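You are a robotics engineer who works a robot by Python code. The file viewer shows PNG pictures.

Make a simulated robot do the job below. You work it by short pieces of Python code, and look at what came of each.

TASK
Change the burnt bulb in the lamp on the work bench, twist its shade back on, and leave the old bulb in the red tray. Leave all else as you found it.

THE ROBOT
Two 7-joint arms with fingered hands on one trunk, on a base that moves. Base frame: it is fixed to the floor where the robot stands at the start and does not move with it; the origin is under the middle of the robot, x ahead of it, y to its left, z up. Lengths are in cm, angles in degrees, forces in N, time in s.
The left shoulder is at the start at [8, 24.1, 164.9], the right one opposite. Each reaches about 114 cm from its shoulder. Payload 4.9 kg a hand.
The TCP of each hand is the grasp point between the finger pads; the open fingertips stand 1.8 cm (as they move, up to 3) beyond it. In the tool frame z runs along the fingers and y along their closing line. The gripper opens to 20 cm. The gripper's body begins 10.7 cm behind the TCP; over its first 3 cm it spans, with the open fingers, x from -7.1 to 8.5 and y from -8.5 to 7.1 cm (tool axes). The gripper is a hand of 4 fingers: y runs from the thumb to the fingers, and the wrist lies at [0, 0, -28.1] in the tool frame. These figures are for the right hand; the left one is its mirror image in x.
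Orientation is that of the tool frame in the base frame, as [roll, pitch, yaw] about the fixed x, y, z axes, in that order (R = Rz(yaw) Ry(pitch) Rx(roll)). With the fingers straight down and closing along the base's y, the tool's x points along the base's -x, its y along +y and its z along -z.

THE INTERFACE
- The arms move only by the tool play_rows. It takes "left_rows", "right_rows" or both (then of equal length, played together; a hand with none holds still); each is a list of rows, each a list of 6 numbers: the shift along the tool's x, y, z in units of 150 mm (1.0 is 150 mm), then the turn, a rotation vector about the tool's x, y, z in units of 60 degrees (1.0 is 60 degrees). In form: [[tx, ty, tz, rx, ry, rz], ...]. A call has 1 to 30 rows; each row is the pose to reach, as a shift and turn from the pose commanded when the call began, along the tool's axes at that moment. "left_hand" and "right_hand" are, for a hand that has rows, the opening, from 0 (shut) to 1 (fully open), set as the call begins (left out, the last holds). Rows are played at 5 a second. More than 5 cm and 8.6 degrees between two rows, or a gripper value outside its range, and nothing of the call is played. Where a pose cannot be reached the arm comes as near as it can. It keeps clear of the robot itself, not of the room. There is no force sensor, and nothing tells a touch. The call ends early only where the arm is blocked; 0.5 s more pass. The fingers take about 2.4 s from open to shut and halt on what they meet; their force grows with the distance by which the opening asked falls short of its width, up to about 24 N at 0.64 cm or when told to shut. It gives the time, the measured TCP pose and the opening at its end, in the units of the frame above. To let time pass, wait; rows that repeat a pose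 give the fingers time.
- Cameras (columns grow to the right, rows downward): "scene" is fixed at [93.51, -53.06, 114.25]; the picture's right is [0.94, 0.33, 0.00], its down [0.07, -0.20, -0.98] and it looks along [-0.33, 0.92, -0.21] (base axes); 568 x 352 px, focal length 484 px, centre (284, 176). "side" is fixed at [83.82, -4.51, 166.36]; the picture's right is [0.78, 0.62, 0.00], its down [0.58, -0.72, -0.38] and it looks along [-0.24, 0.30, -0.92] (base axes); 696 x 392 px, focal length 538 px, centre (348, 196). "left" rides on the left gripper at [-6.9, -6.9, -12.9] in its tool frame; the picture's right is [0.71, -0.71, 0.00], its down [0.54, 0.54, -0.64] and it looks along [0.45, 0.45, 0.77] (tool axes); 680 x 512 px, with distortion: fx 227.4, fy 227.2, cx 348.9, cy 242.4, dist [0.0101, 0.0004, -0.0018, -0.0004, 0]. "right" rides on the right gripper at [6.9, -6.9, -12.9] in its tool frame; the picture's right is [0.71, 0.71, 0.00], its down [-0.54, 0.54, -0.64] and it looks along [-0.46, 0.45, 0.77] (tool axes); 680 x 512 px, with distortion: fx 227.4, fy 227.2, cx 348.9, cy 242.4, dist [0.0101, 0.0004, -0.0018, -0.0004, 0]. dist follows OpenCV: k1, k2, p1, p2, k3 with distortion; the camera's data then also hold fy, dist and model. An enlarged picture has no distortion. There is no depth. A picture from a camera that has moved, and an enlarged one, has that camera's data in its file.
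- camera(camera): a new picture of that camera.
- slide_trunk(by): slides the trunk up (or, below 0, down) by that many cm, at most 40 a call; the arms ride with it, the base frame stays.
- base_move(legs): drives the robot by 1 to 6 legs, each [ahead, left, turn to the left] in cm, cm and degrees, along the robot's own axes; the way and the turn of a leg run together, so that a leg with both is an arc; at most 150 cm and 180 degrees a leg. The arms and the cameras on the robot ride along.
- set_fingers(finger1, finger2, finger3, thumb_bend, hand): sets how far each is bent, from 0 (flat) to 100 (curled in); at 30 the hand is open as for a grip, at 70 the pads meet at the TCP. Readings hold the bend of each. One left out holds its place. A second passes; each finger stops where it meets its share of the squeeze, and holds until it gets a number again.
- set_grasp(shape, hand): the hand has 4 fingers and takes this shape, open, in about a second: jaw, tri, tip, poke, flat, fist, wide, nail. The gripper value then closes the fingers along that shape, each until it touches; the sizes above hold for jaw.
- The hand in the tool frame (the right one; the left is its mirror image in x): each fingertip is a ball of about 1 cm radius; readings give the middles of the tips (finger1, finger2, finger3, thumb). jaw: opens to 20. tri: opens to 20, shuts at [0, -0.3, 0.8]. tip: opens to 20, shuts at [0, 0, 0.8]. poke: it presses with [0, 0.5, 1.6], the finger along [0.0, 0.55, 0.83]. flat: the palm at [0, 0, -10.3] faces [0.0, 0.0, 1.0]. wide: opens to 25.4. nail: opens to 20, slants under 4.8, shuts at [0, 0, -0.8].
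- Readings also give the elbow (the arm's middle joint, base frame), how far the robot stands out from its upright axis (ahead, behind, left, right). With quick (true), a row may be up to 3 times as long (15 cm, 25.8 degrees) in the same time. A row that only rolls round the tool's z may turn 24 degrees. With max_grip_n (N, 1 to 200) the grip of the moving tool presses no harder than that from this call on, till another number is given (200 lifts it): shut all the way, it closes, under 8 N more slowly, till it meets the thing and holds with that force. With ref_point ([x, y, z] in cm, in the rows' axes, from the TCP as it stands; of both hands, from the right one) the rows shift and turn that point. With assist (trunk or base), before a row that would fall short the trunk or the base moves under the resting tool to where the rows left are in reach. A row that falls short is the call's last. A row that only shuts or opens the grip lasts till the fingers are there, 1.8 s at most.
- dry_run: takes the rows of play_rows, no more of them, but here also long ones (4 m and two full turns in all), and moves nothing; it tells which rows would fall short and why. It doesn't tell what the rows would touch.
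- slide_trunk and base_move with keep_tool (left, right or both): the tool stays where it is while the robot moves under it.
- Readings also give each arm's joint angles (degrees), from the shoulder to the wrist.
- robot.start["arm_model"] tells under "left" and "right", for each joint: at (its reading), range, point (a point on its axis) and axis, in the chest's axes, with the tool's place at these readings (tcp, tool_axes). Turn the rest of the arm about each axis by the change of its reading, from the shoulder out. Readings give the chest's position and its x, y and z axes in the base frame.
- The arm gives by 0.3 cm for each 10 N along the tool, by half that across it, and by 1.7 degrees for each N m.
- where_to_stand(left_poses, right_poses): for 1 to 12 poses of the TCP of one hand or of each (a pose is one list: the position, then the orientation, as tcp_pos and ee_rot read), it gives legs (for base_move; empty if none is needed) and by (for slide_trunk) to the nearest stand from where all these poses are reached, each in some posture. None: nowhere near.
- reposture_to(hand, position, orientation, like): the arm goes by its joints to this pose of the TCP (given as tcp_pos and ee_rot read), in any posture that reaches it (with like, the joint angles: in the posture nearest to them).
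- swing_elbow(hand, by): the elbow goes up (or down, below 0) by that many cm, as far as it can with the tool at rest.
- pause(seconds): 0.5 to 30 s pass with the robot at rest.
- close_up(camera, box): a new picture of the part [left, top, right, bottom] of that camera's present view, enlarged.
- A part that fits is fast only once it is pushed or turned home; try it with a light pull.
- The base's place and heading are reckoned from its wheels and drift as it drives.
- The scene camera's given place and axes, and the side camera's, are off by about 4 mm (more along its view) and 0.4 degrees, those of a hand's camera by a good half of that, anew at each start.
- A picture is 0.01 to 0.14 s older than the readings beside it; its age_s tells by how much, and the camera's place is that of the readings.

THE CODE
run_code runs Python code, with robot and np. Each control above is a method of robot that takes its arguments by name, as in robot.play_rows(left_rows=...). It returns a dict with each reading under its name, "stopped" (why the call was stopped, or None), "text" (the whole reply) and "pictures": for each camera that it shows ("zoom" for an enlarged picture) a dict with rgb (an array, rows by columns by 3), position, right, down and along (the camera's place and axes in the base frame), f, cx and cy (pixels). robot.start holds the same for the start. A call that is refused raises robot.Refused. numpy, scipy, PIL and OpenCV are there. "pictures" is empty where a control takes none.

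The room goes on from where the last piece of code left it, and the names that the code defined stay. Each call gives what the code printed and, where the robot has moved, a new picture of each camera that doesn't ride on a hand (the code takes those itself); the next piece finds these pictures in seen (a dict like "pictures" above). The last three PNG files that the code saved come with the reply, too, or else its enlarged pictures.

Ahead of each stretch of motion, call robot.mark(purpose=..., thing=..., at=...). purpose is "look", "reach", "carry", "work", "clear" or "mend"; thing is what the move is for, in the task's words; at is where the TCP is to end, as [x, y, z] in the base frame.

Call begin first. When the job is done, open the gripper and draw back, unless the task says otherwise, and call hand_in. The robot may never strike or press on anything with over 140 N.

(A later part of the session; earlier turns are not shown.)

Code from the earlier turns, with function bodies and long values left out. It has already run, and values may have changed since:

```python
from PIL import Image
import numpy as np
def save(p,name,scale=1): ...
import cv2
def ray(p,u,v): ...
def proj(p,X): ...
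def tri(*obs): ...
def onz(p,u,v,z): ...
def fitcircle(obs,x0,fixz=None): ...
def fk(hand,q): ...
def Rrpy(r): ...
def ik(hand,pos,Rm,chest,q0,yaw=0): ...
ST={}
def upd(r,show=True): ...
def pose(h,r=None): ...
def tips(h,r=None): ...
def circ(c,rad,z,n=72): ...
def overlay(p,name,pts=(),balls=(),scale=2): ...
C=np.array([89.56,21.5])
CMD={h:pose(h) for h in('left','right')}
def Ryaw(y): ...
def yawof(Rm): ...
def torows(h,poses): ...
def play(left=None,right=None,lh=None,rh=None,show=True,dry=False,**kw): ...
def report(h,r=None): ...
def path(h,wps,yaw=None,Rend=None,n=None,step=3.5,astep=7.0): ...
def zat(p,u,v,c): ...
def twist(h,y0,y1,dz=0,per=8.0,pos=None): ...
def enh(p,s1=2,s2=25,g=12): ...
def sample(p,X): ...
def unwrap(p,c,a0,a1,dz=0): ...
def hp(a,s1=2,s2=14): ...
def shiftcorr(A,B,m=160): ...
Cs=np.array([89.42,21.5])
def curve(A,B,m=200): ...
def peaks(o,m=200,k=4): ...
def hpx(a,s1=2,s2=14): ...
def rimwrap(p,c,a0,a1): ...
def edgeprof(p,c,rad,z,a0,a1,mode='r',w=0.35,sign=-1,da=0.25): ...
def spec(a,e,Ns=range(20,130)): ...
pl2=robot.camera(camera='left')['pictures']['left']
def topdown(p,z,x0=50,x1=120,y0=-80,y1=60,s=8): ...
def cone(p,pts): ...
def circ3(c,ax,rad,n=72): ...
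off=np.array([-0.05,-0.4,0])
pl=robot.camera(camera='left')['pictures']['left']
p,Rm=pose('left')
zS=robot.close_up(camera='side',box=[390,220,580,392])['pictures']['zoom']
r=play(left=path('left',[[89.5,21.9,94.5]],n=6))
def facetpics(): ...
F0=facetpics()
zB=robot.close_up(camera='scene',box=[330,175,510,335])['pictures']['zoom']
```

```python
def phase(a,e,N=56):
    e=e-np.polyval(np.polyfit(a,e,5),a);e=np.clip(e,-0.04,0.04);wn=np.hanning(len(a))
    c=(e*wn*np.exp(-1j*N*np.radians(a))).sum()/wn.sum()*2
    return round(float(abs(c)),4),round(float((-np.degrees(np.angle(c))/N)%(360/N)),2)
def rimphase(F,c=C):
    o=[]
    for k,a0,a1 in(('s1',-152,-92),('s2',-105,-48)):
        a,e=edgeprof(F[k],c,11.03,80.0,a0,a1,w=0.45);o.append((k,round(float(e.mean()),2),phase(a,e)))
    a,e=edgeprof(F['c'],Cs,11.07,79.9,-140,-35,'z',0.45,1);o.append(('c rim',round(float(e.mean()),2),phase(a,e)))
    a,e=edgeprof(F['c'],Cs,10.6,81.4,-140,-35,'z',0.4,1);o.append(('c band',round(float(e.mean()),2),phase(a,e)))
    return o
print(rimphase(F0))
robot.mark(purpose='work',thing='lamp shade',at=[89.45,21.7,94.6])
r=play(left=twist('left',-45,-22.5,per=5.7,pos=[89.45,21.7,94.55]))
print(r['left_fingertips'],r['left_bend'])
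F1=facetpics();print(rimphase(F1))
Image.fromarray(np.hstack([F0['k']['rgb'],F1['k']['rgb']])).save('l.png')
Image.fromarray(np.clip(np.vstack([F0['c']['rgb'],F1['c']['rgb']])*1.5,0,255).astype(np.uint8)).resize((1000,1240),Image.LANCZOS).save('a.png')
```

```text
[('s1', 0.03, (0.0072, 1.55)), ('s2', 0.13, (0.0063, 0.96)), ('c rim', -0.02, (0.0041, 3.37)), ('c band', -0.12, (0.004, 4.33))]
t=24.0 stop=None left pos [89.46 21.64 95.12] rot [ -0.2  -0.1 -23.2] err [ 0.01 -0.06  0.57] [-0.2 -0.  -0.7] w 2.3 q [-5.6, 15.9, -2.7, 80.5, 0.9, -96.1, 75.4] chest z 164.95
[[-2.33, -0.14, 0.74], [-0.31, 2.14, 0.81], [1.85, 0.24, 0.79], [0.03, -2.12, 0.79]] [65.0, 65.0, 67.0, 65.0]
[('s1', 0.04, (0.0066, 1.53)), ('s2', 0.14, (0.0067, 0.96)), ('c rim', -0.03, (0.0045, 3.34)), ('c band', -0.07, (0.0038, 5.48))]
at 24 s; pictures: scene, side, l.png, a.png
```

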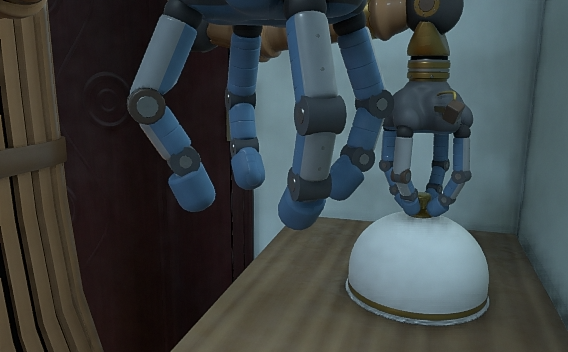

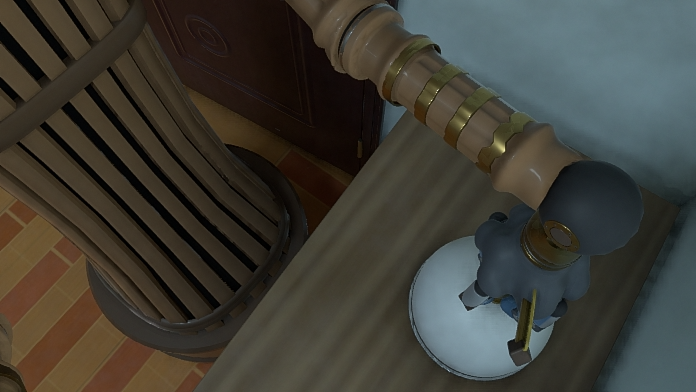

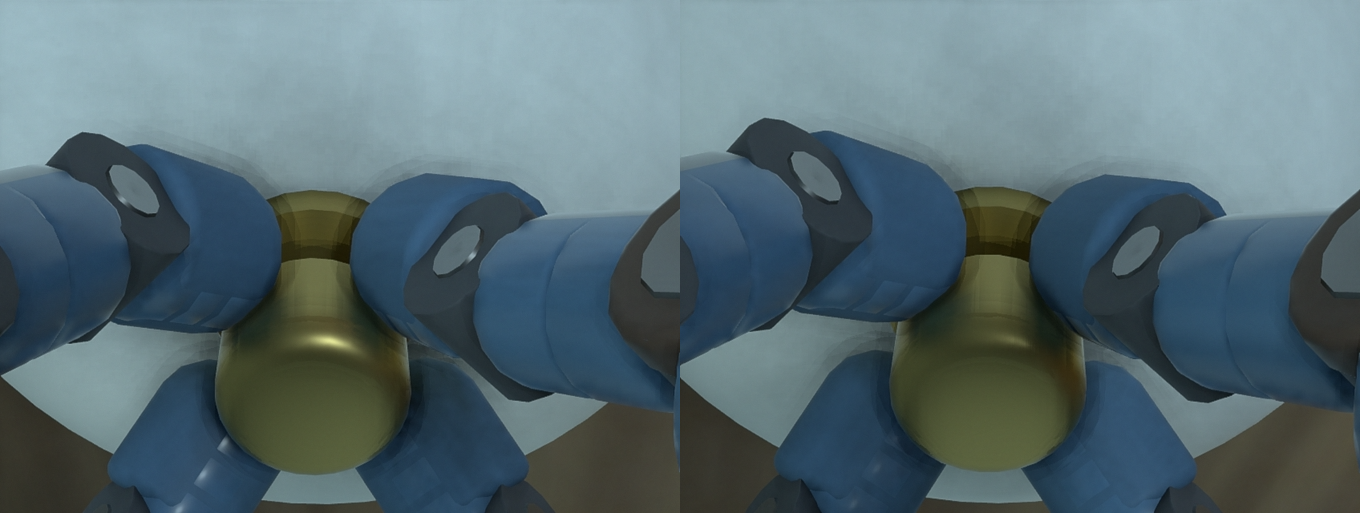

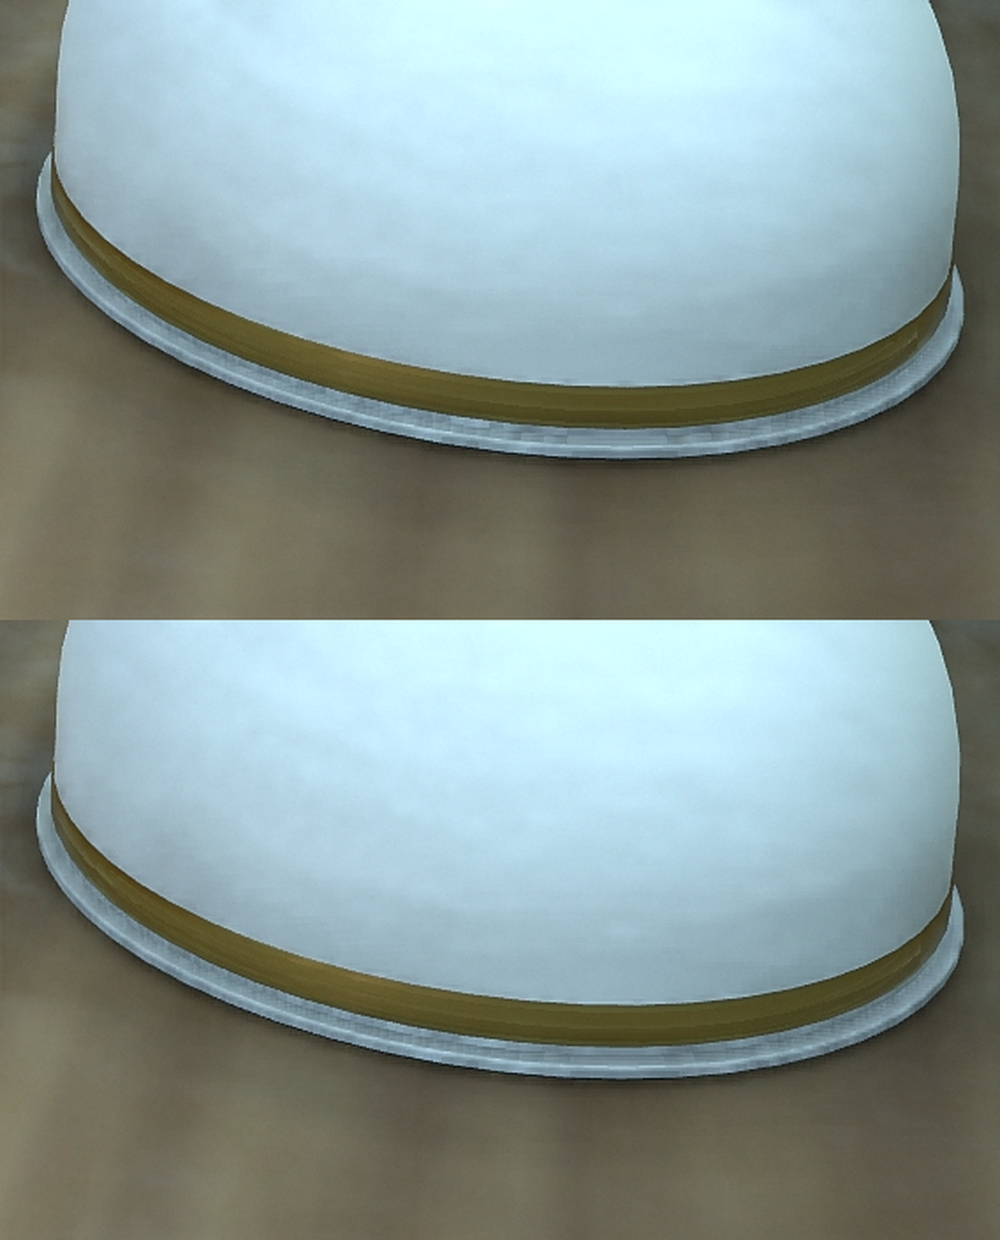

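```python
r=play(left=twist('left',-22.5,22.5,per=9,pos=[89.45,21.7,94.65],dz=0.15))
print(r['left_fingertips'],r['left_bend'])
F2=facetpics();print(rimphase(F2))
Image.fromarray(np.hstack([F1['k']['rgb'],F2['k']['rgb']])).save('l.png')
Image.fromarray(np.clip(np.vstack([F1['c']['rgb'],F2['c']['rgb']])*1.5,0,255).astype(np.uint8)).resize((1000,1240),Image.LANCZOS).save('a.png')
```

```text
t=25.4 stop=None left pos [89.52 21.44 95.2 ] rot [-0.1 -0.  22.4] err [ 0.07 -0.26  0.4 ] [-0.1 -0.  -0.1] w 2.3 q [-10.7, 16.0, 3.7, 80.6, -1.0, -96.3, 119.7] chest z 164.8
[[-2.17, 0.13, 0.81], [0.23, 2.11, 0.84], [2.18, -0.17, 0.86], [0.03, -2.12, 0.79]] [65.0, 65.0, 66.0, 65.0]
[('s1', 0.04, (0.0064, 1.45)), ('s2', 0.12, (0.0067, 0.97)), ('c rim', -0.02, (0.0044, 3.39)), ('c band', 0.12, (0.0035, 4.32))]
at 25 s; pictures: scene, side, l.png, a.png
```

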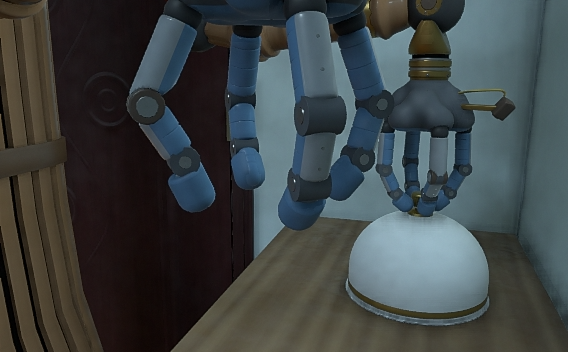

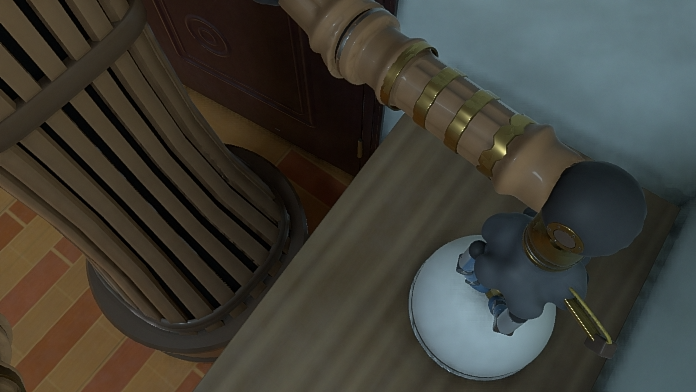

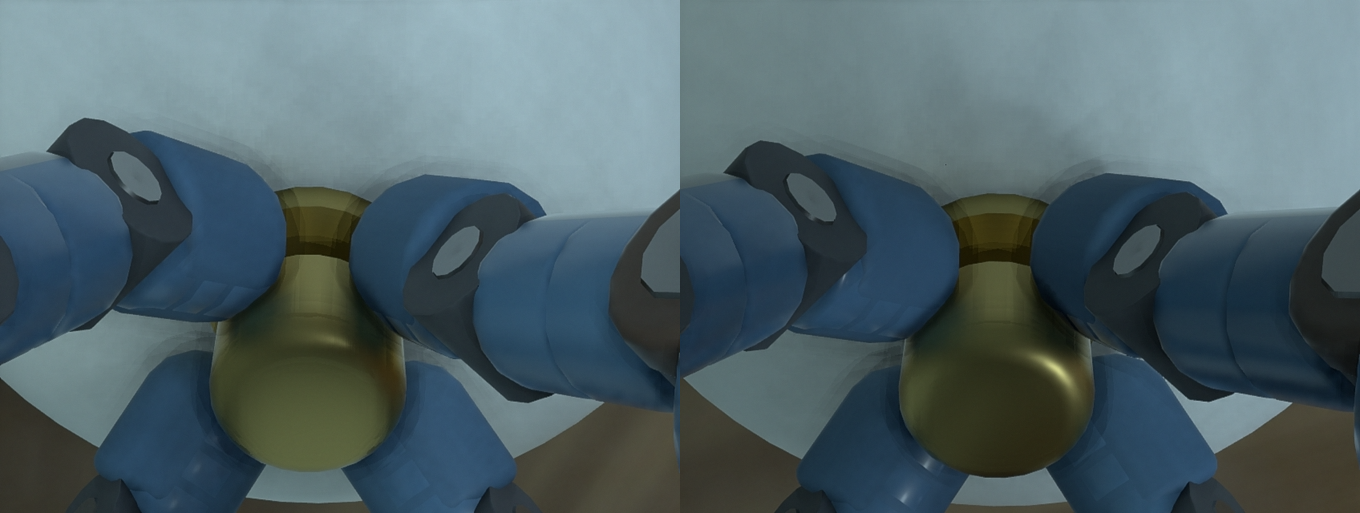

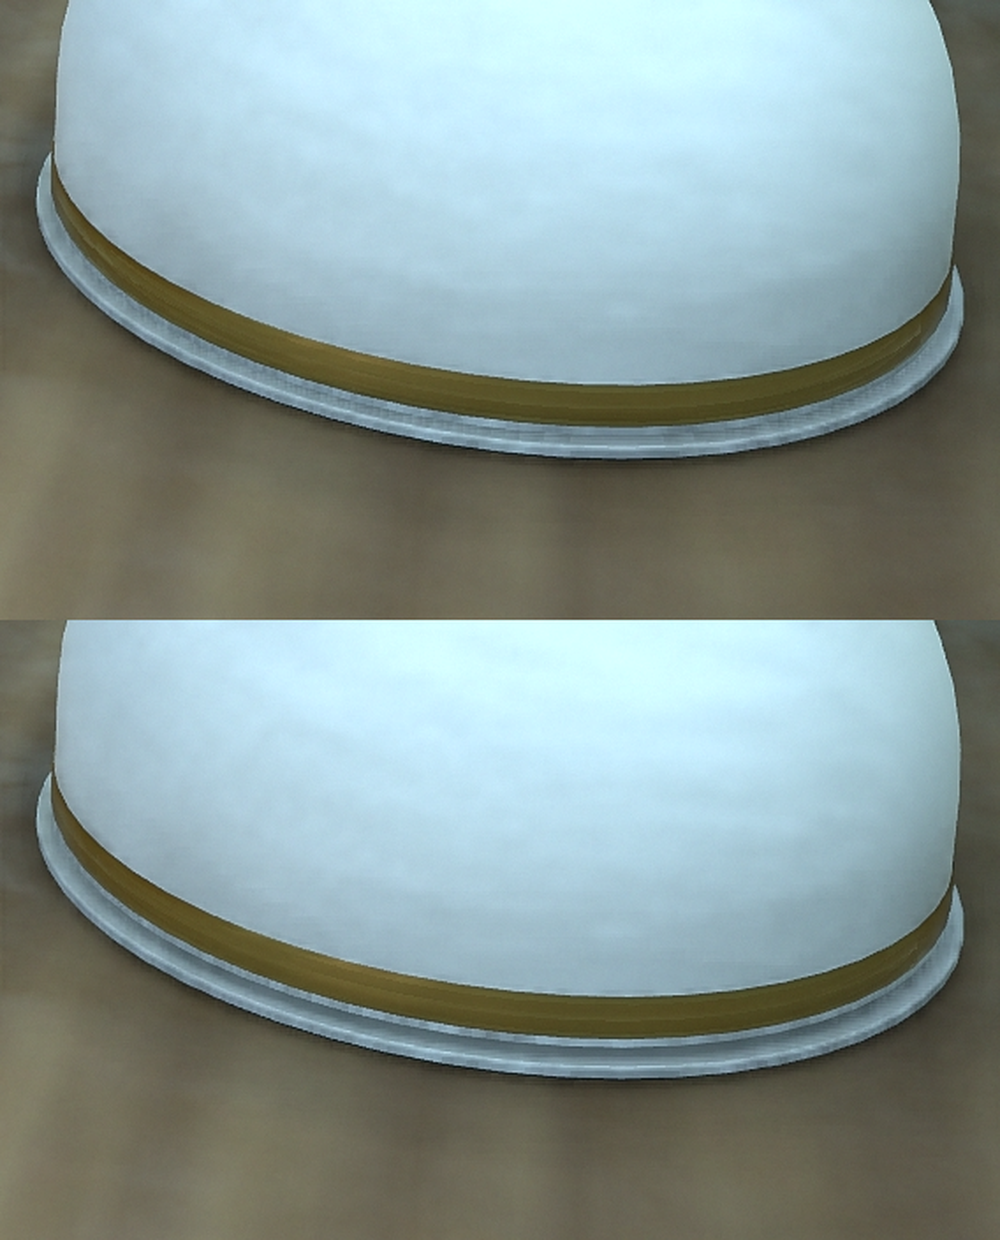

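```python
r=play(left=twist('left',22.5,67.5,per=9,pos=[89.5,21.6,94.85],dz=0.25))
print(r['left_fingertips'],r['left_bend'])
F3=facetpics();print(rimphase(F3))
def bandz(F,z=81.4,w=0.9):
    a,e=edgeprof(F['c'],Cs,10.6,z,-140,-35,'z',w,1);return round(float(z+e.mean()),3),np.polyfit(a+87,e,1).round(4),phase(a,e)
print([bandz(F,81.6,0.55) for F in (F0,F1,F2,F3)])
Image.fromarray(np.clip(np.vstack([F2['c']['rgb'],F3['c']['rgb']])*1.5,0,255).astype(np.uint8)).resize((1000,1240),Image.LANCZOS).save('a.png')
```

```text
t=26.9 stop=None left pos [89.4  21.36 95.59] rot [ 0.1  0.1 67.6] err [-0.1  -0.24  0.49] [0.  0.1 0.1] w 2.3 q [-15.8, 16.2, 10.1, 80.9, -2.9, -96.7, 163.6] chest z 164.8
[[-2.17, 0.13, 0.81], [0.06, 2.09, 0.8], [2.18, -0.17, 0.86], [0.03, -2.12, 0.79]] [65.0, 65.0, 66.0, 65.0]
[('s1', 0.04, (0.0063, 1.46)), ('s2', 0.12, (0.0064, 0.96)), ('c rim', -0.02, (0.0044, 3.39)), ('c band', 0.2, (0.0032, 3.05))]
[(81.283, array([-0.0007, -0.3177]), (0.0037, 4.34)), (81.326, array([-0.0007, -0.2742]), (0.0037, 5.51)), (81.518, array([-0.0007, -0.0828]), (0.0038, 4.34)), (81.601, array([0.0015, 0.0014]), (0.0031, 3.0))]
at 27 s; pictures: scene, side, a.png
```

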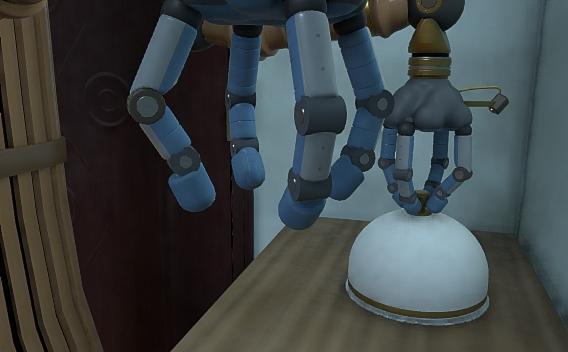

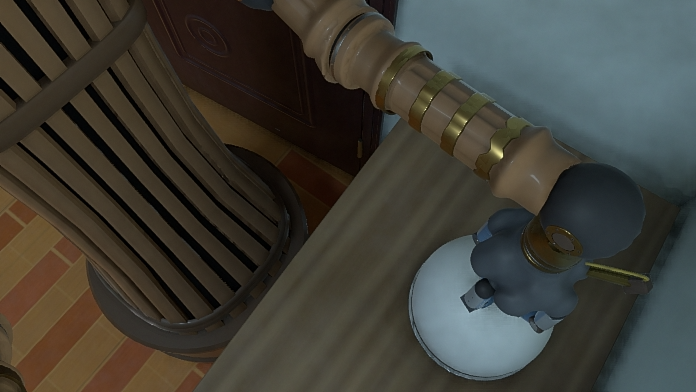

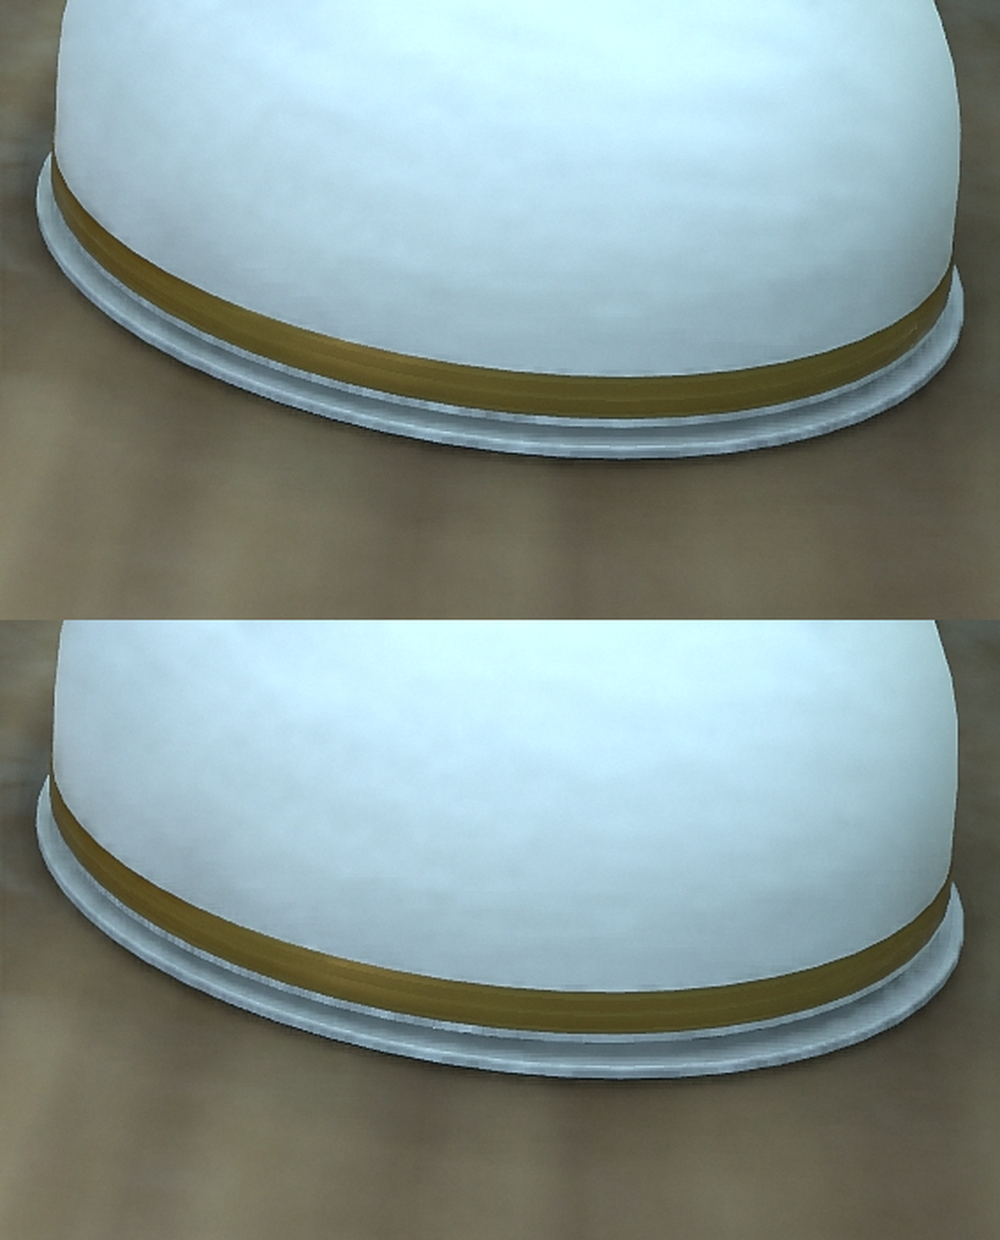

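```python
robot.mark(purpose='carry',thing='lamp shade',at=[89.4,21.5,97.5])
r=play(left=path('left',[[89.4,21.5,97.5]],n=4))
print(r['left_fingertips'])
F4=facetpics();print(rimphase(F4))
zB=robot.close_up(camera='scene',box=[330,175,510,335])['pictures']['zoom'];save(zB,'a.png',2)
```

```text
t=28.2 stop=None left pos [89.09 21.21 97.64] rot [ 0.2  0.  67.4] err [-0.31 -0.29  0.14] [ 0.2  0.1 -0.1] w 2.29 q [-14.0, 16.0, 7.5, 84.0, -2.3, -99.8, 164.2] chest z 164.83
[[-2.17, 0.13, 0.81], [0.06, 2.24, 0.85], [2.16, 0.07, 0.77], [0.03, -2.12, 0.79]]
[('s1', 0.03, (0.0061, 1.31)), ('s2', 0.14, (0.0068, 0.94)), ('c rim', -0.02, (0.0041, 3.23)), ('c band', -0.15, (0.0075, 2.34))]
at 28 s; pictures: scene, side, a.png
```

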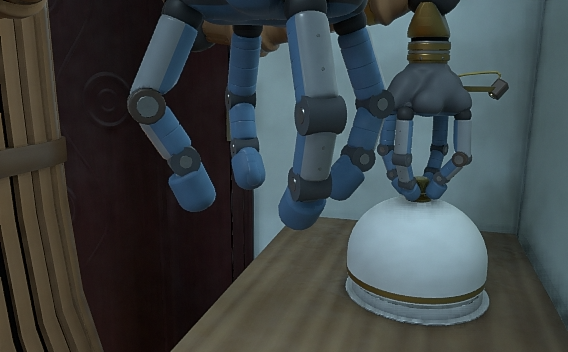

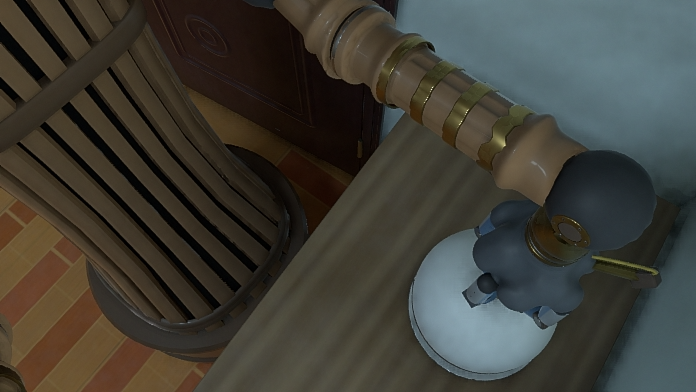

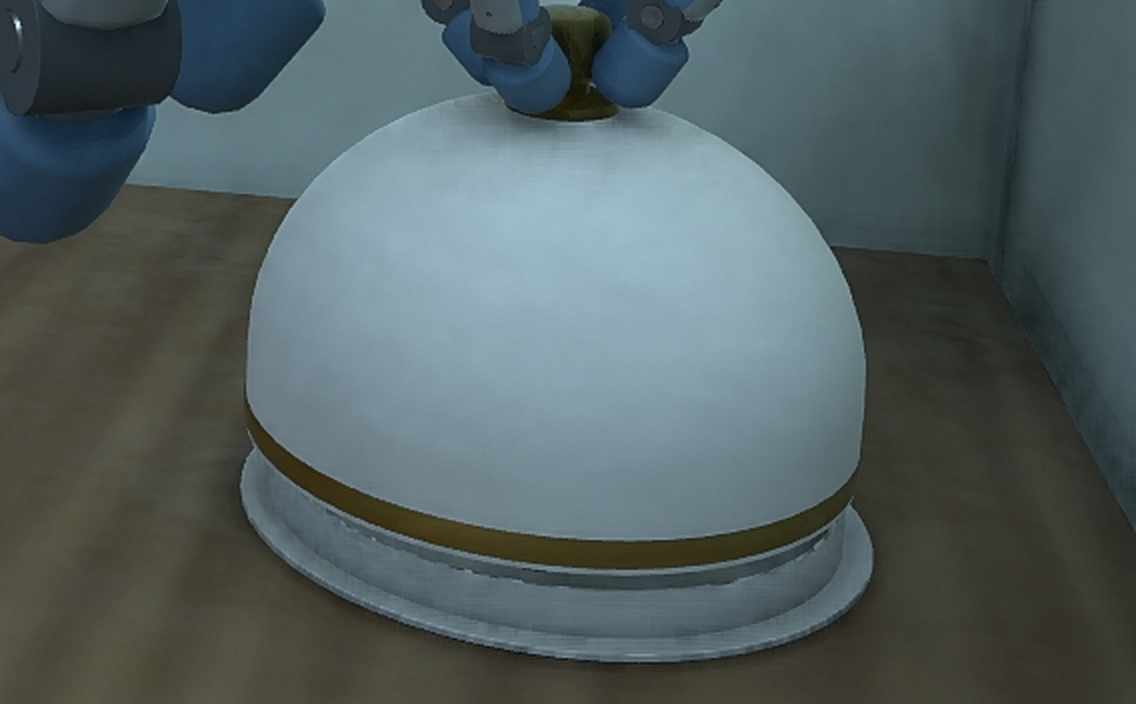

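```python
robot.mark(purpose='carry',thing='lamp shade',at=[89.4,21.7,109.5])
r=play(left=path('left',[[89.5,21.7,109.5]],n=6))
print(r['left_elbow'])
zB=robot.close_up(camera='scene',box=[335,215,505,335])['pictures']['zoom'];save(zB,'a.png',2)
zR=robot.close_up(camera='right',box=[530,60,680,260])['pictures']['zoom'];save(zR,'r.png',1.5)
```

```text
t=29.8 stop=None left pos [ 89.38  21.55 109.57] rot [ 0.2  0.  67.4] err [-0.12 -0.15  0.07] [ 0.2  0.1 -0.1] w 2.29 q [-14.1, 19.4, 7.9, 96.1, -3.1, -115.3, 163.2] chest z 164.83
[50.06, 25.48, 124.08]
at 30 s; pictures: scene, side, a.png, r.png
```

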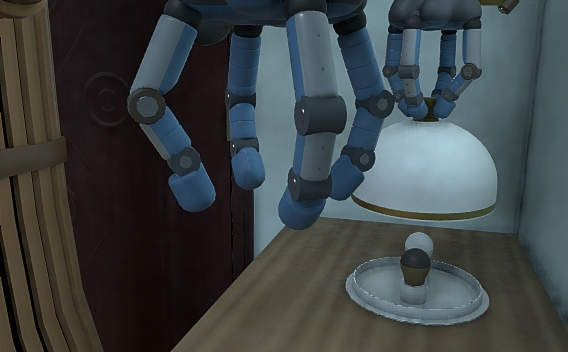

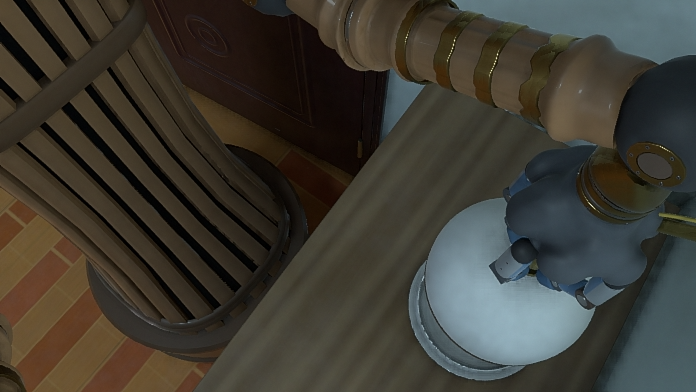

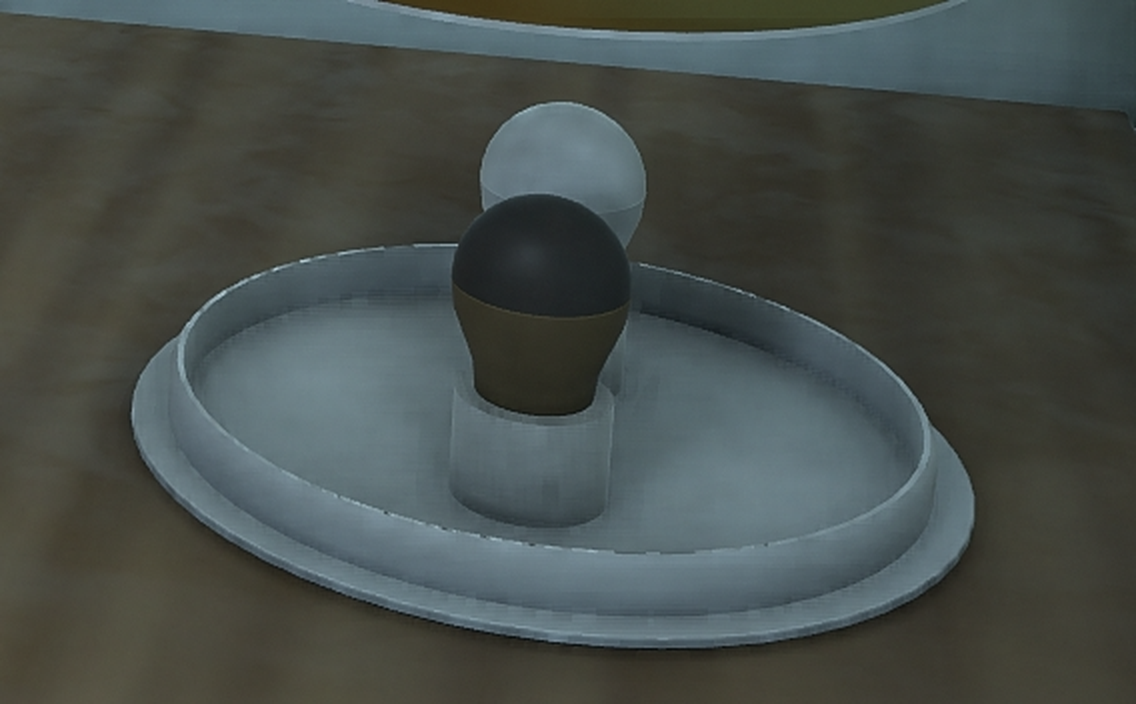

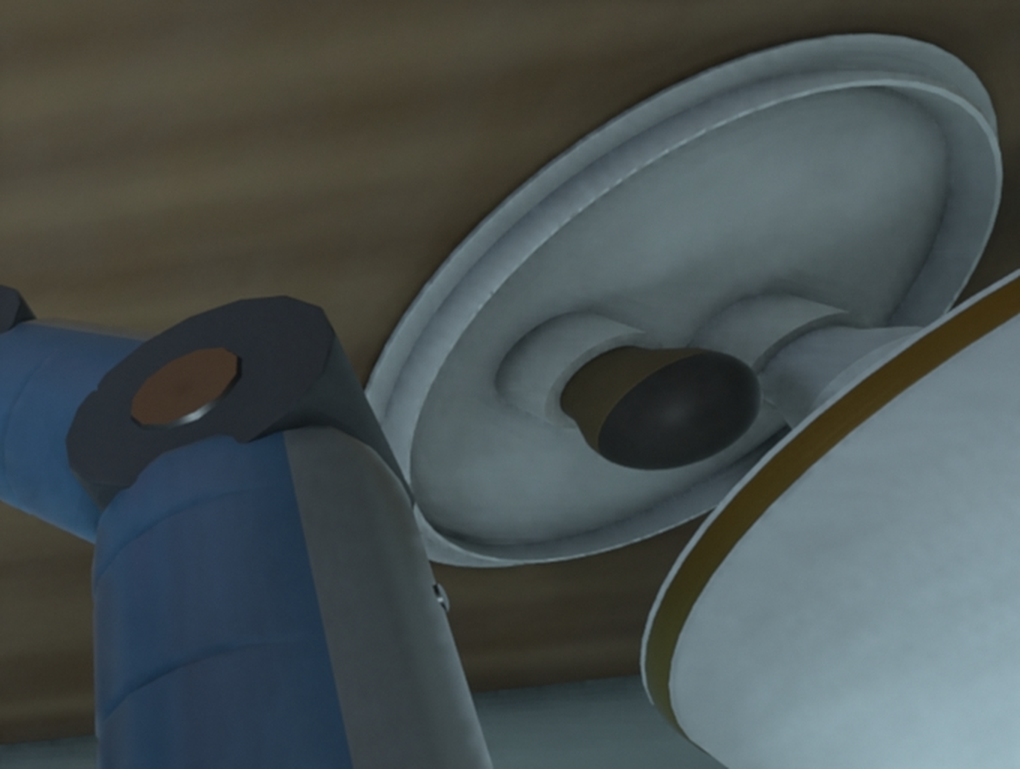

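```python
d1,a1=cone(zB,[(452/2,275/2),(470/2,222/2),(505/2,200/2),(541/2,194/2),(585/2,205/2),(615/2,233/2),(630/2,283/2)])
d2,a2=cone(zB,[(481/2,180/2),(495/2,138/2),(525/2,111/2),(563/2,101/2),(605/2,113/2),(635/2,143/2),(646/2,185/2)])
d3,a3=cone(zR,[(603/1.5,455/1.5),(650/1.5,469/1.5),(710/1.5,455/1.5),(750/1.5,425/1.5),(760/1.5,390/1.5),(740/1.5,360/1.5),(705/1.5,349/1.5)])
def tri2(*rs):
    A=np.zeros((3,3));b=np.zeros(3)
    for o,d in rs: M=np.eye(3)-np.outer(d,d);A+=M;b+=M@o
    X=np.linalg.solve(A,b);return X.round(2),[round(float(np.linalg.norm(np.cross(X-o,d))),2) for o,d in rs]
X,e=tri2((zB['position'],d1),(zR['position'],d3));print(X,e,np.linalg.norm(X-zB['position'])*np.sin(a1),np.linalg.norm(X-zR['position'])*np.sin(a3))
for rad in(2.2,2.25,2.3):
    b1=zB['position']+d1*rad/np.sin(a1);b2=zB['position']+d2*rad/np.sin(a2);print(rad,b1.round(2),b2.round(2),((b1+b2)/2).round(2),np.linalg.norm(b1-b2))
for z in (86.5,87,87.5):
    f=lambda d:zB['position']+d*(z-zB['position'][2])/d[2]
    print(z,f(d1).round(2),f(d2).round(2),((f(d1)+f(d2))/2).round(2))
for wps in ([[82,32,108.5],[73,41,103],[72,42,98.5]],[[85,34,108.5],[76,42.5,103],[74,43,98.5]]):
    P=path('left',wps);play(left=P,dry=True)
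    ch=np.array(ST['chest position']);q=np.array(ST['left_joint angles'],float)
    for p,Rm in P[::2]+[P[-1]]:
        q,e=ik('left',p,Rm,ch,q);print(p.round(1),q,e,(fk('left',q)[2][3]+ch).round(0))
```

```text
[89.39 18.62 85.59] [0.02, 0.02] 2.2357417613555457 2.246838864080596
2.2 [89.44 17.47 86.03] [89.49 24.52 86.2 ] [89.47 20.99 86.12] 7.053201287237827
2.25 [89.35 19.07 85.39] [89.4  26.28 85.56] [89.38 22.68 85.48] 7.213501316493255
2.3 [89.26 20.67 84.75] [89.31 28.05 84.92] [89.29 24.36 84.84] 7.373801345748654
86.5 [89.51 16.31 86.5 ] [89.54 23.68 86.5 ] [89.52 19.99 86.5 ]
87 [89.58 15.06 87.  ] [89.61 22.29 87.  ] [89.6  18.67 87.  ]
87.5 [89.66 13.81 87.5 ] [89.68 20.91 87.5 ] [89.67 17.36 87.5 ]
every row is in reach
left fingertips at the last pose, as now bent (base frame): [[72.7, 44.0, 97.8], [69.8, 42.8, 97.8], [71.1, 40.1, 97.8], [73.8, 41.1, 97.8]]
[ 88.6  23.1 109.5] [ -19.   19.   15.   97.   -5. -115.  159.] 0.0 [ 50.  25. 124.]
[ 85.9  27.1 109.2] [ -38.   18.   44.  102.  -14. -115.  148.] 0.0 [ 47.  22. 123.]
[ 82.2  31.7 108.5] [ -49.   17.   61.  107.  -16. -115.  139.] 0.0 [ 45.  21. 123.]
[ 77.5  36.7 106.9] [ -57.   11.   73.  112.  -11. -115.  137.] 0.0 [ 41.  24. 121.]
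[ 73.6  40.4 104. ] [ -56.   -3.   68.  113.    3. -112.  147.] 0.0 [ 35.  32. 120.]
[ 72.2  41.8 100.3] [ -54.   -9.   64.  111.    9. -107.  150.] 0.0 [ 32.  36. 120.]
[72.  42.  98.5] [ -54.  -11.   62.  109.   10. -104.  151.] 0.0 [ 31.  37. 121.]
every row is in reach
left fingertips at the last pose, as now bent (base frame): [[74.7, 45.0, 97.8], [71.8, 43.8, 97.8], [73.1, 41.1, 97.8], [75.8, 42.1, 97.8]]
[ 89.2  23.4 109.5] [ -13.   19.    8.   96.   -3. -115.  161.] 0.0 [ 50.  26. 124.]
[ 87.7  28.3 109.2] [ -22.   18.   26.   99.   -9. -115.  151.] 0.01 [ 49.  25. 124.]
[ 85.3  33.5 108.6] [ -27.   16.   37.  102.  -11. -115.  144.] 0.0 [ 47.  25. 123.]
[ 81.2  38.7 106.9] [ -25.   11.   40.  106.   -8. -114.  140.] 0.0 [ 44.  27. 122.]
[ 76.8  42.1 103.9] [ -24.    4.   42.  108.   -3. -112.  139.] 0.0 [ 39.  30. 121.]
[ 74.6  42.9 100.2] [ -24.   -0.   42.  107.    0. -107.  141.] 0.0 [ 36.  31. 120.]
[74.  43.  98.5] [ -25.   -2.   41.  106.    1. -105.  141.] 0.0 [ 35.  31. 120.]
at 30 s; pictures: scene, side
```

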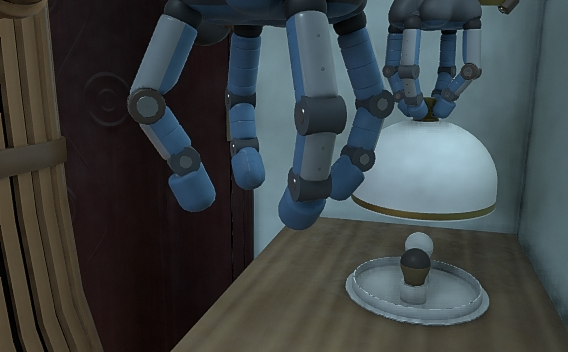

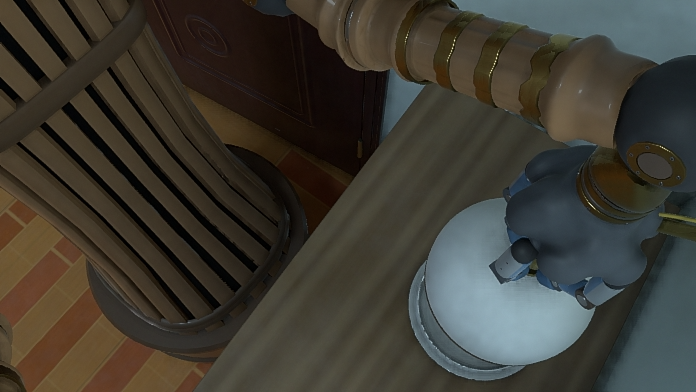

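```python
PL=path('left',[[83,33,108.5],[73,41.5,104.5]],n=12)
PR=path('right',[[85,-3,105.5],[89.4,18.3,102]],yaw=-220,n=26)
play(left=PL,right=PR,dry=True)
robot.mark(purpose='reach',thing='burnt bulb',at=[89.4,18.3,86.6])
r=play(left=PL,right=PR,rh=0.32)
print(r['left_elbow'],r['right_elbow'])
prA=robot.camera(camera='right')['pictures']['right']
zRA=robot.close_up(camera='right',box=[270,120,430,280])['pictures']['zoom'];save(zRA,'r.png',1.5)
```

```text
every row is in reach
left fingertips at the last pose, as now bent (base frame): [[73.7, 43.4, 103.8], [70.8, 42.3, 103.8], [72.1, 39.6, 103.8], [74.8, 40.6, 103.8]]
right fingertips at the last pose, as now bent (base frame): [[93.1, 15.1, 101.3], [86.1, 14.6, 101.3], [85.5, 21.5, 101.3], [92.5, 22.1, 101.3]]
t=36.0 stop=None left pos [ 72.91  41.59 104.47] rot [ 0.2  0.1 67.4] err [-0.09  0.09 -0.03] [ 0.1  0.2 -0.1] w 2.29 q [-50.9, -3.8, 64.3, 115.3, 3.5, -113.6, 145.8] chest z 164.9
t=36.0 stop=None right pos [ 89.49  18.4  102.18] rot [  0.3   0.4 139.9] err [0.09 0.1  0.18] [-0.2  0.3 -0.1] w 6.43 q [-42.0, 32.0, 15.6, 66.7, -8.5, -97.9, 157.3] chest z 164.9
[33.95, 33.11, 119.97] [52.57, -1.13, 129.06]
at 36 s; pictures: scene, side, r.png
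```

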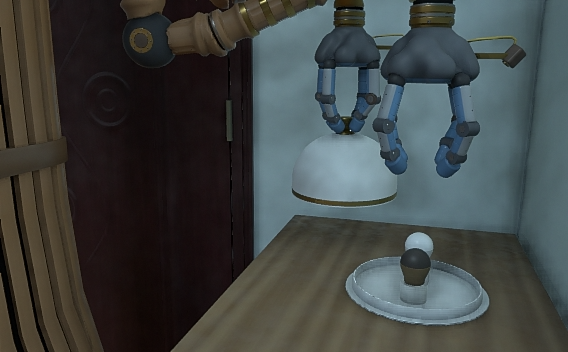

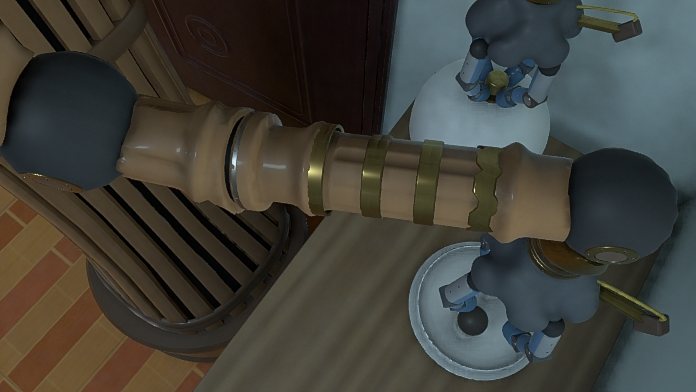

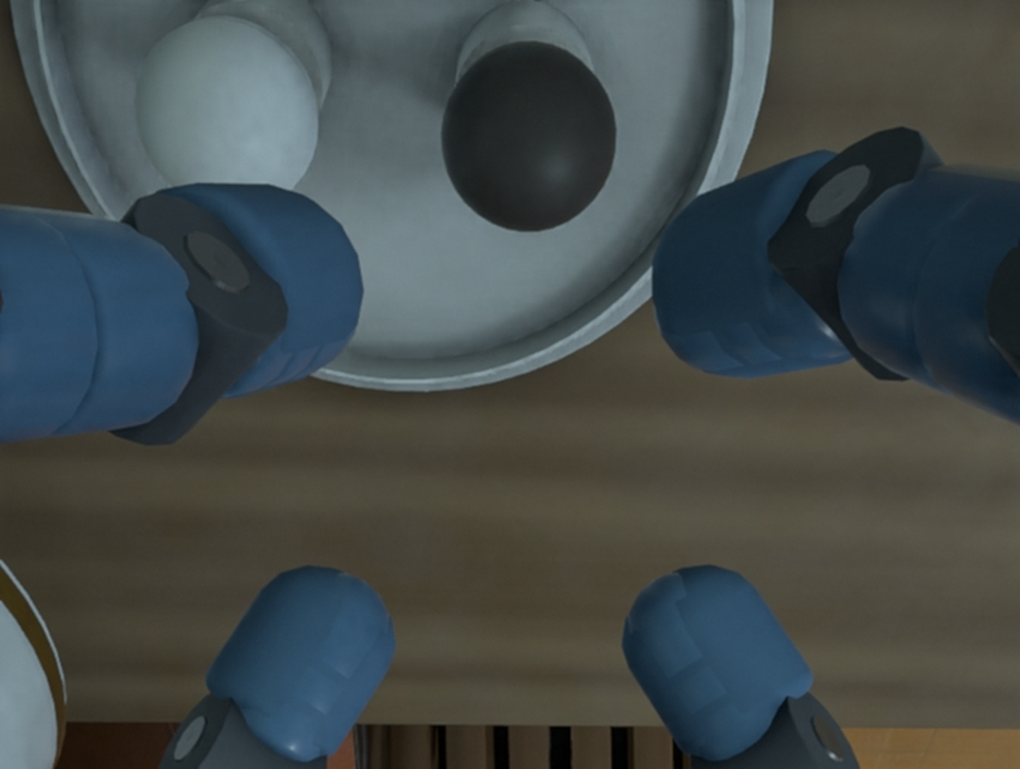

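```python
def fitsphere(p,X0,rad,sign=1,arc=(0,360),w=0.25):
    """refine a sphere's direction from its outline; sign=+1 if outside is brighter"""
    o=np.array(p['position']);d=X0-o;D=np.linalg.norm(d);d/=D;al=np.arcsin(rad/D)
    for it in range(3):
        e1=np.array(p['right'])-d*(d@p['right']);e1/=np.linalg.norm(e1);e2=np.cross(e1,d)
        if e2@p['down']>0: e2=-e2
        th=np.radians(np.arange(arc[0],arc[1],4.));s=al*(1+np.linspace(-w,w,81)/(1+it))
        dirs=np.cos(s)[:,None,None]*d+np.sin(s)[:,None,None]*(np.cos(th)[None,:,None]*e1+np.sin(th)[None,:,None]*e2)
        I=cv2.GaussianBlur(sample(p,o+D*dirs),(0,0),sigmaX=0.3,sigmaY=1.5);G=np.gradient(I,axis=0);G=np.abs(G) if sign==0 else sign*G
        i=G.argmax(0);E=dirs[i,np.arange(len(th))];keep=np.ones(len(E),bool)
        for k in range(4):
            a=np.linalg.lstsq(E[keep],np.ones(keep.sum()),rcond=None)[0];n=np.linalg.norm(a);res=np.arccos(np.clip(E@a/n,-1,1))-np.arccos(1/n);keep=abs(res)<max(2*np.std(res[keep]),1e-5)
        d=a/n;al=np.arccos(1/n)
    return o,d,al,round(float(np.std(res[keep])*D),3),round(float(keep.mean()),2)
zSA=robot.close_up(camera='side',box=[440,290,510,350])['pictures']['zoom']
robot.mark(purpose='reach',thing='burnt bulb',at=[89.4,18.3,86.6])
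r=upd(robot.slide_trunk(by=-7))
for h in CMD: CMD[h]=(CMD[h][0]+[0,0,-7],CMD[h][1]);report(h)
zRB=robot.close_up(camera='right',box=[270,120,430,280])['pictures']['zoom'];save(zRB,'r.png',1.5)
zC=robot.close_up(camera='scene',box=[375,195,460,310])['pictures']['zoom']
X0=np.array([89.4,18.3,85.7])
fs=[fitsphere(zRA,X0,2.25),fitsphere(zRB,X0,2.25),fitsphere(zSA,X0,2.25,arc=(130,400)),fitsphere(zC,X0,2.25,0,arc=(-5,185))]
for o,d,al,s,k in fs: print((o+d*2.25/np.sin(al)).round(2),(o+d*(85.7-o[2])/d[2]).round(2),s,k)
print(tri2(*[(f[0],f[1]) for f in fs]));print(tri2(*[(f[0],f[1]) for f in fs[2:]]));print(tri2(*[(f[0],f[1]) for f in (fs[0],fs[1],fs[3])]))
overlay(zRB,'r.png',[],[(t,1.0) for t in tips('right')],1.5)
overlay(zC,'a.png',[],[(t,1.0) for t in tips('right')],2)
```

```text
t 37.4 stopped None
left [73.08, 41.42, 97.55] [179.8, 0.0, -112.6] w 2.26 q [-52.0, -3.8, 65.4, 115.3, 3.6, -113.6, 145.9] elbow [33.88, 33.15, 113.2]
right [89.4, 18.37, 95.32] [179.6, 0.0, -40.0] w 6.43 q [-41.9, 31.9, 15.2, 66.8, -8.3, -97.9, 157.4] elbow [52.69, -1.26, 122.07]
chest [24.13, 6.08, 157.97] base [23.58, 5.7, -0.4]
t=37.4 stop=None left pos [73.08 41.42 97.55] rot [ 0.2  0.1 67.4] err [ 0.08 -0.08  0.05] [ 0.1  0.2 -0.1] w 2.26 q [-52.0, -3.8, 65.4, 115.3, 3.6, -113.6, 145.9] chest z 157.97
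t=37.4 stop=None right pos [89.4  18.37 95.32] rot [  0.2   0.5 140. ] err [0.   0.07 0.32] [-0.3  0.3  0. ] w 6.43 q [-41.9, 31.9, 15.2, 66.8, -8.3, -97.9, 157.4] chest z 157.97
[89.84 17.67 86.03] [89.73 17.66 85.7 ] 0.01 0.93
[89.84 17.65 86.16] [89.64 17.61 85.7 ] 0.01 0.76
[89.72 17.5  86.2 ] [89.76 17.64 85.7 ] 0.009 0.82
[89.37 18.65 85.54] [89.4  18.25 85.7 ] 0.011 0.83
(array([89.67, 17.63, 85.88]), [0.12, 0.05, 0.09, 0.24])
(array([89.59, 17.53, 86.01]), [0.15, 0.15])
(array([89.63, 17.65, 85.86]), [0.15, 0.08, 0.22])
at 37 s; pictures: scene, side, r.png, a.png
```

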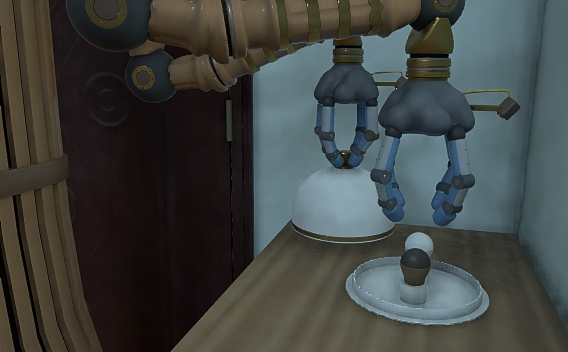

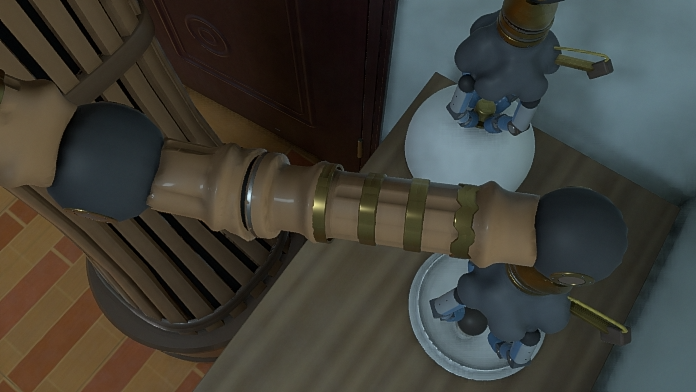

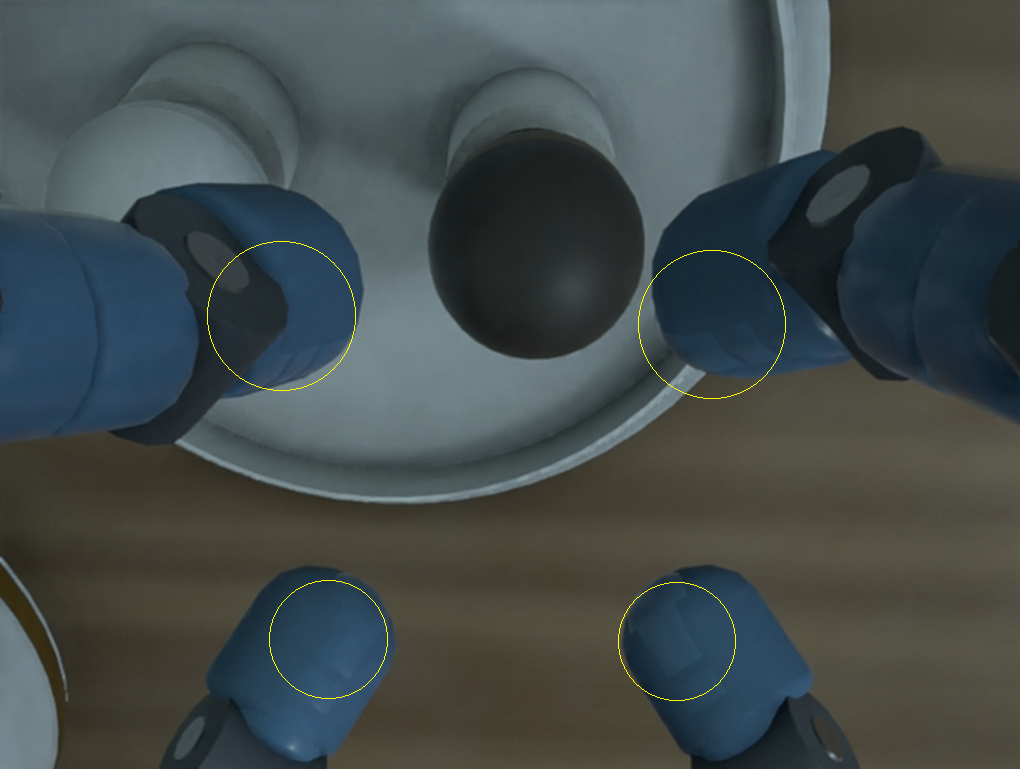

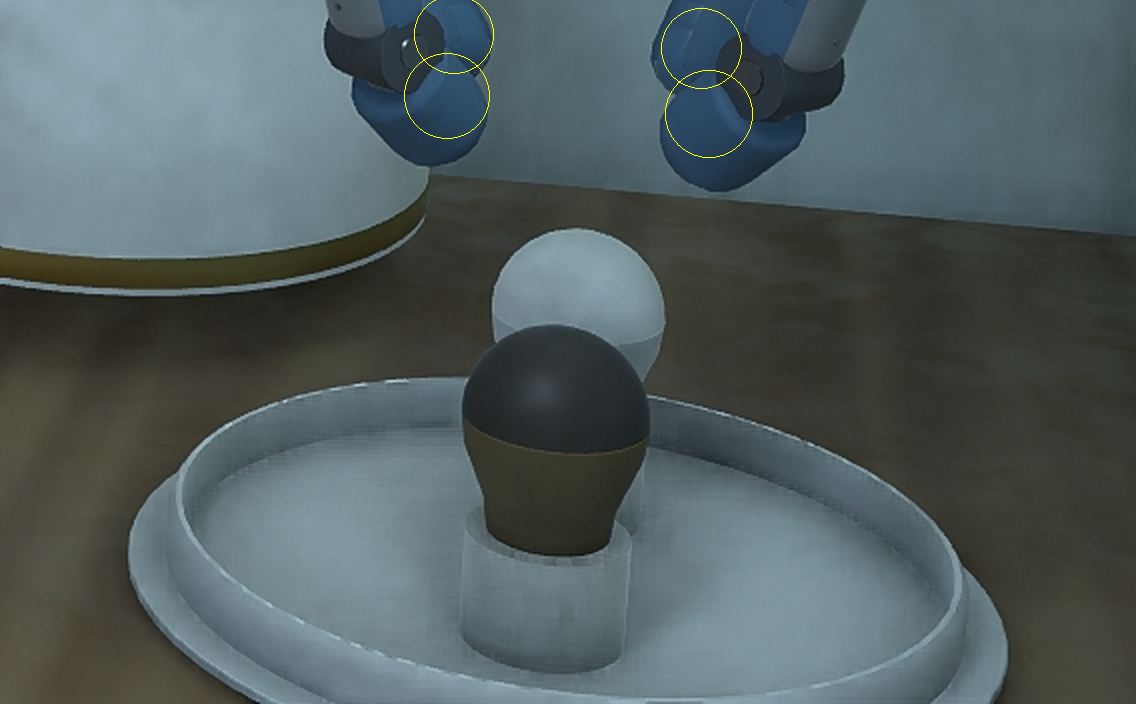

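```python
BX=np.array([89.55,17.75])
P=path('right',[[89.55,17.72,92],[89.55,17.72,86.7]],n=6)
play(right=P,dry=True)
r=play(right=P)
zRC=robot.close_up(camera='right',box=[260,150,440,330])['pictures']['zoom'];save(zRC,'r.png',1.5)
zC=robot.close_up(camera='scene',box=[365,215,470,320])['pictures']['zoom'];save(zC,'a.png',2)
o,d,al,s,k=fitsphere(zRC,np.r_[BX,86.1],2.25);print((o+d*2.25/np.sin(al)).round(2),s,k)
```

```text
every row is in reach
right fingertips at the last pose, as now bent (base frame): [[92.7, 15.2, 86.1], [86.8, 14.6, 86.1], [86.3, 20.5, 86.1], [92.2, 21.0, 86.1]]
t=39.0 stop=None right pos [89.6  17.62 86.81] rot [  0.3   0.6 140. ] err [ 0.05 -0.1   0.11] [-0.3  0.4  0. ] w 6.43 q [-40.4, 32.5, 15.6, 54.0, -8.6, -85.8, 157.5] chest z 157.96
[89.95 17.79 86.19] 0.015 0.74
at 39 s; pictures: scene, side, r.png, a.png
```

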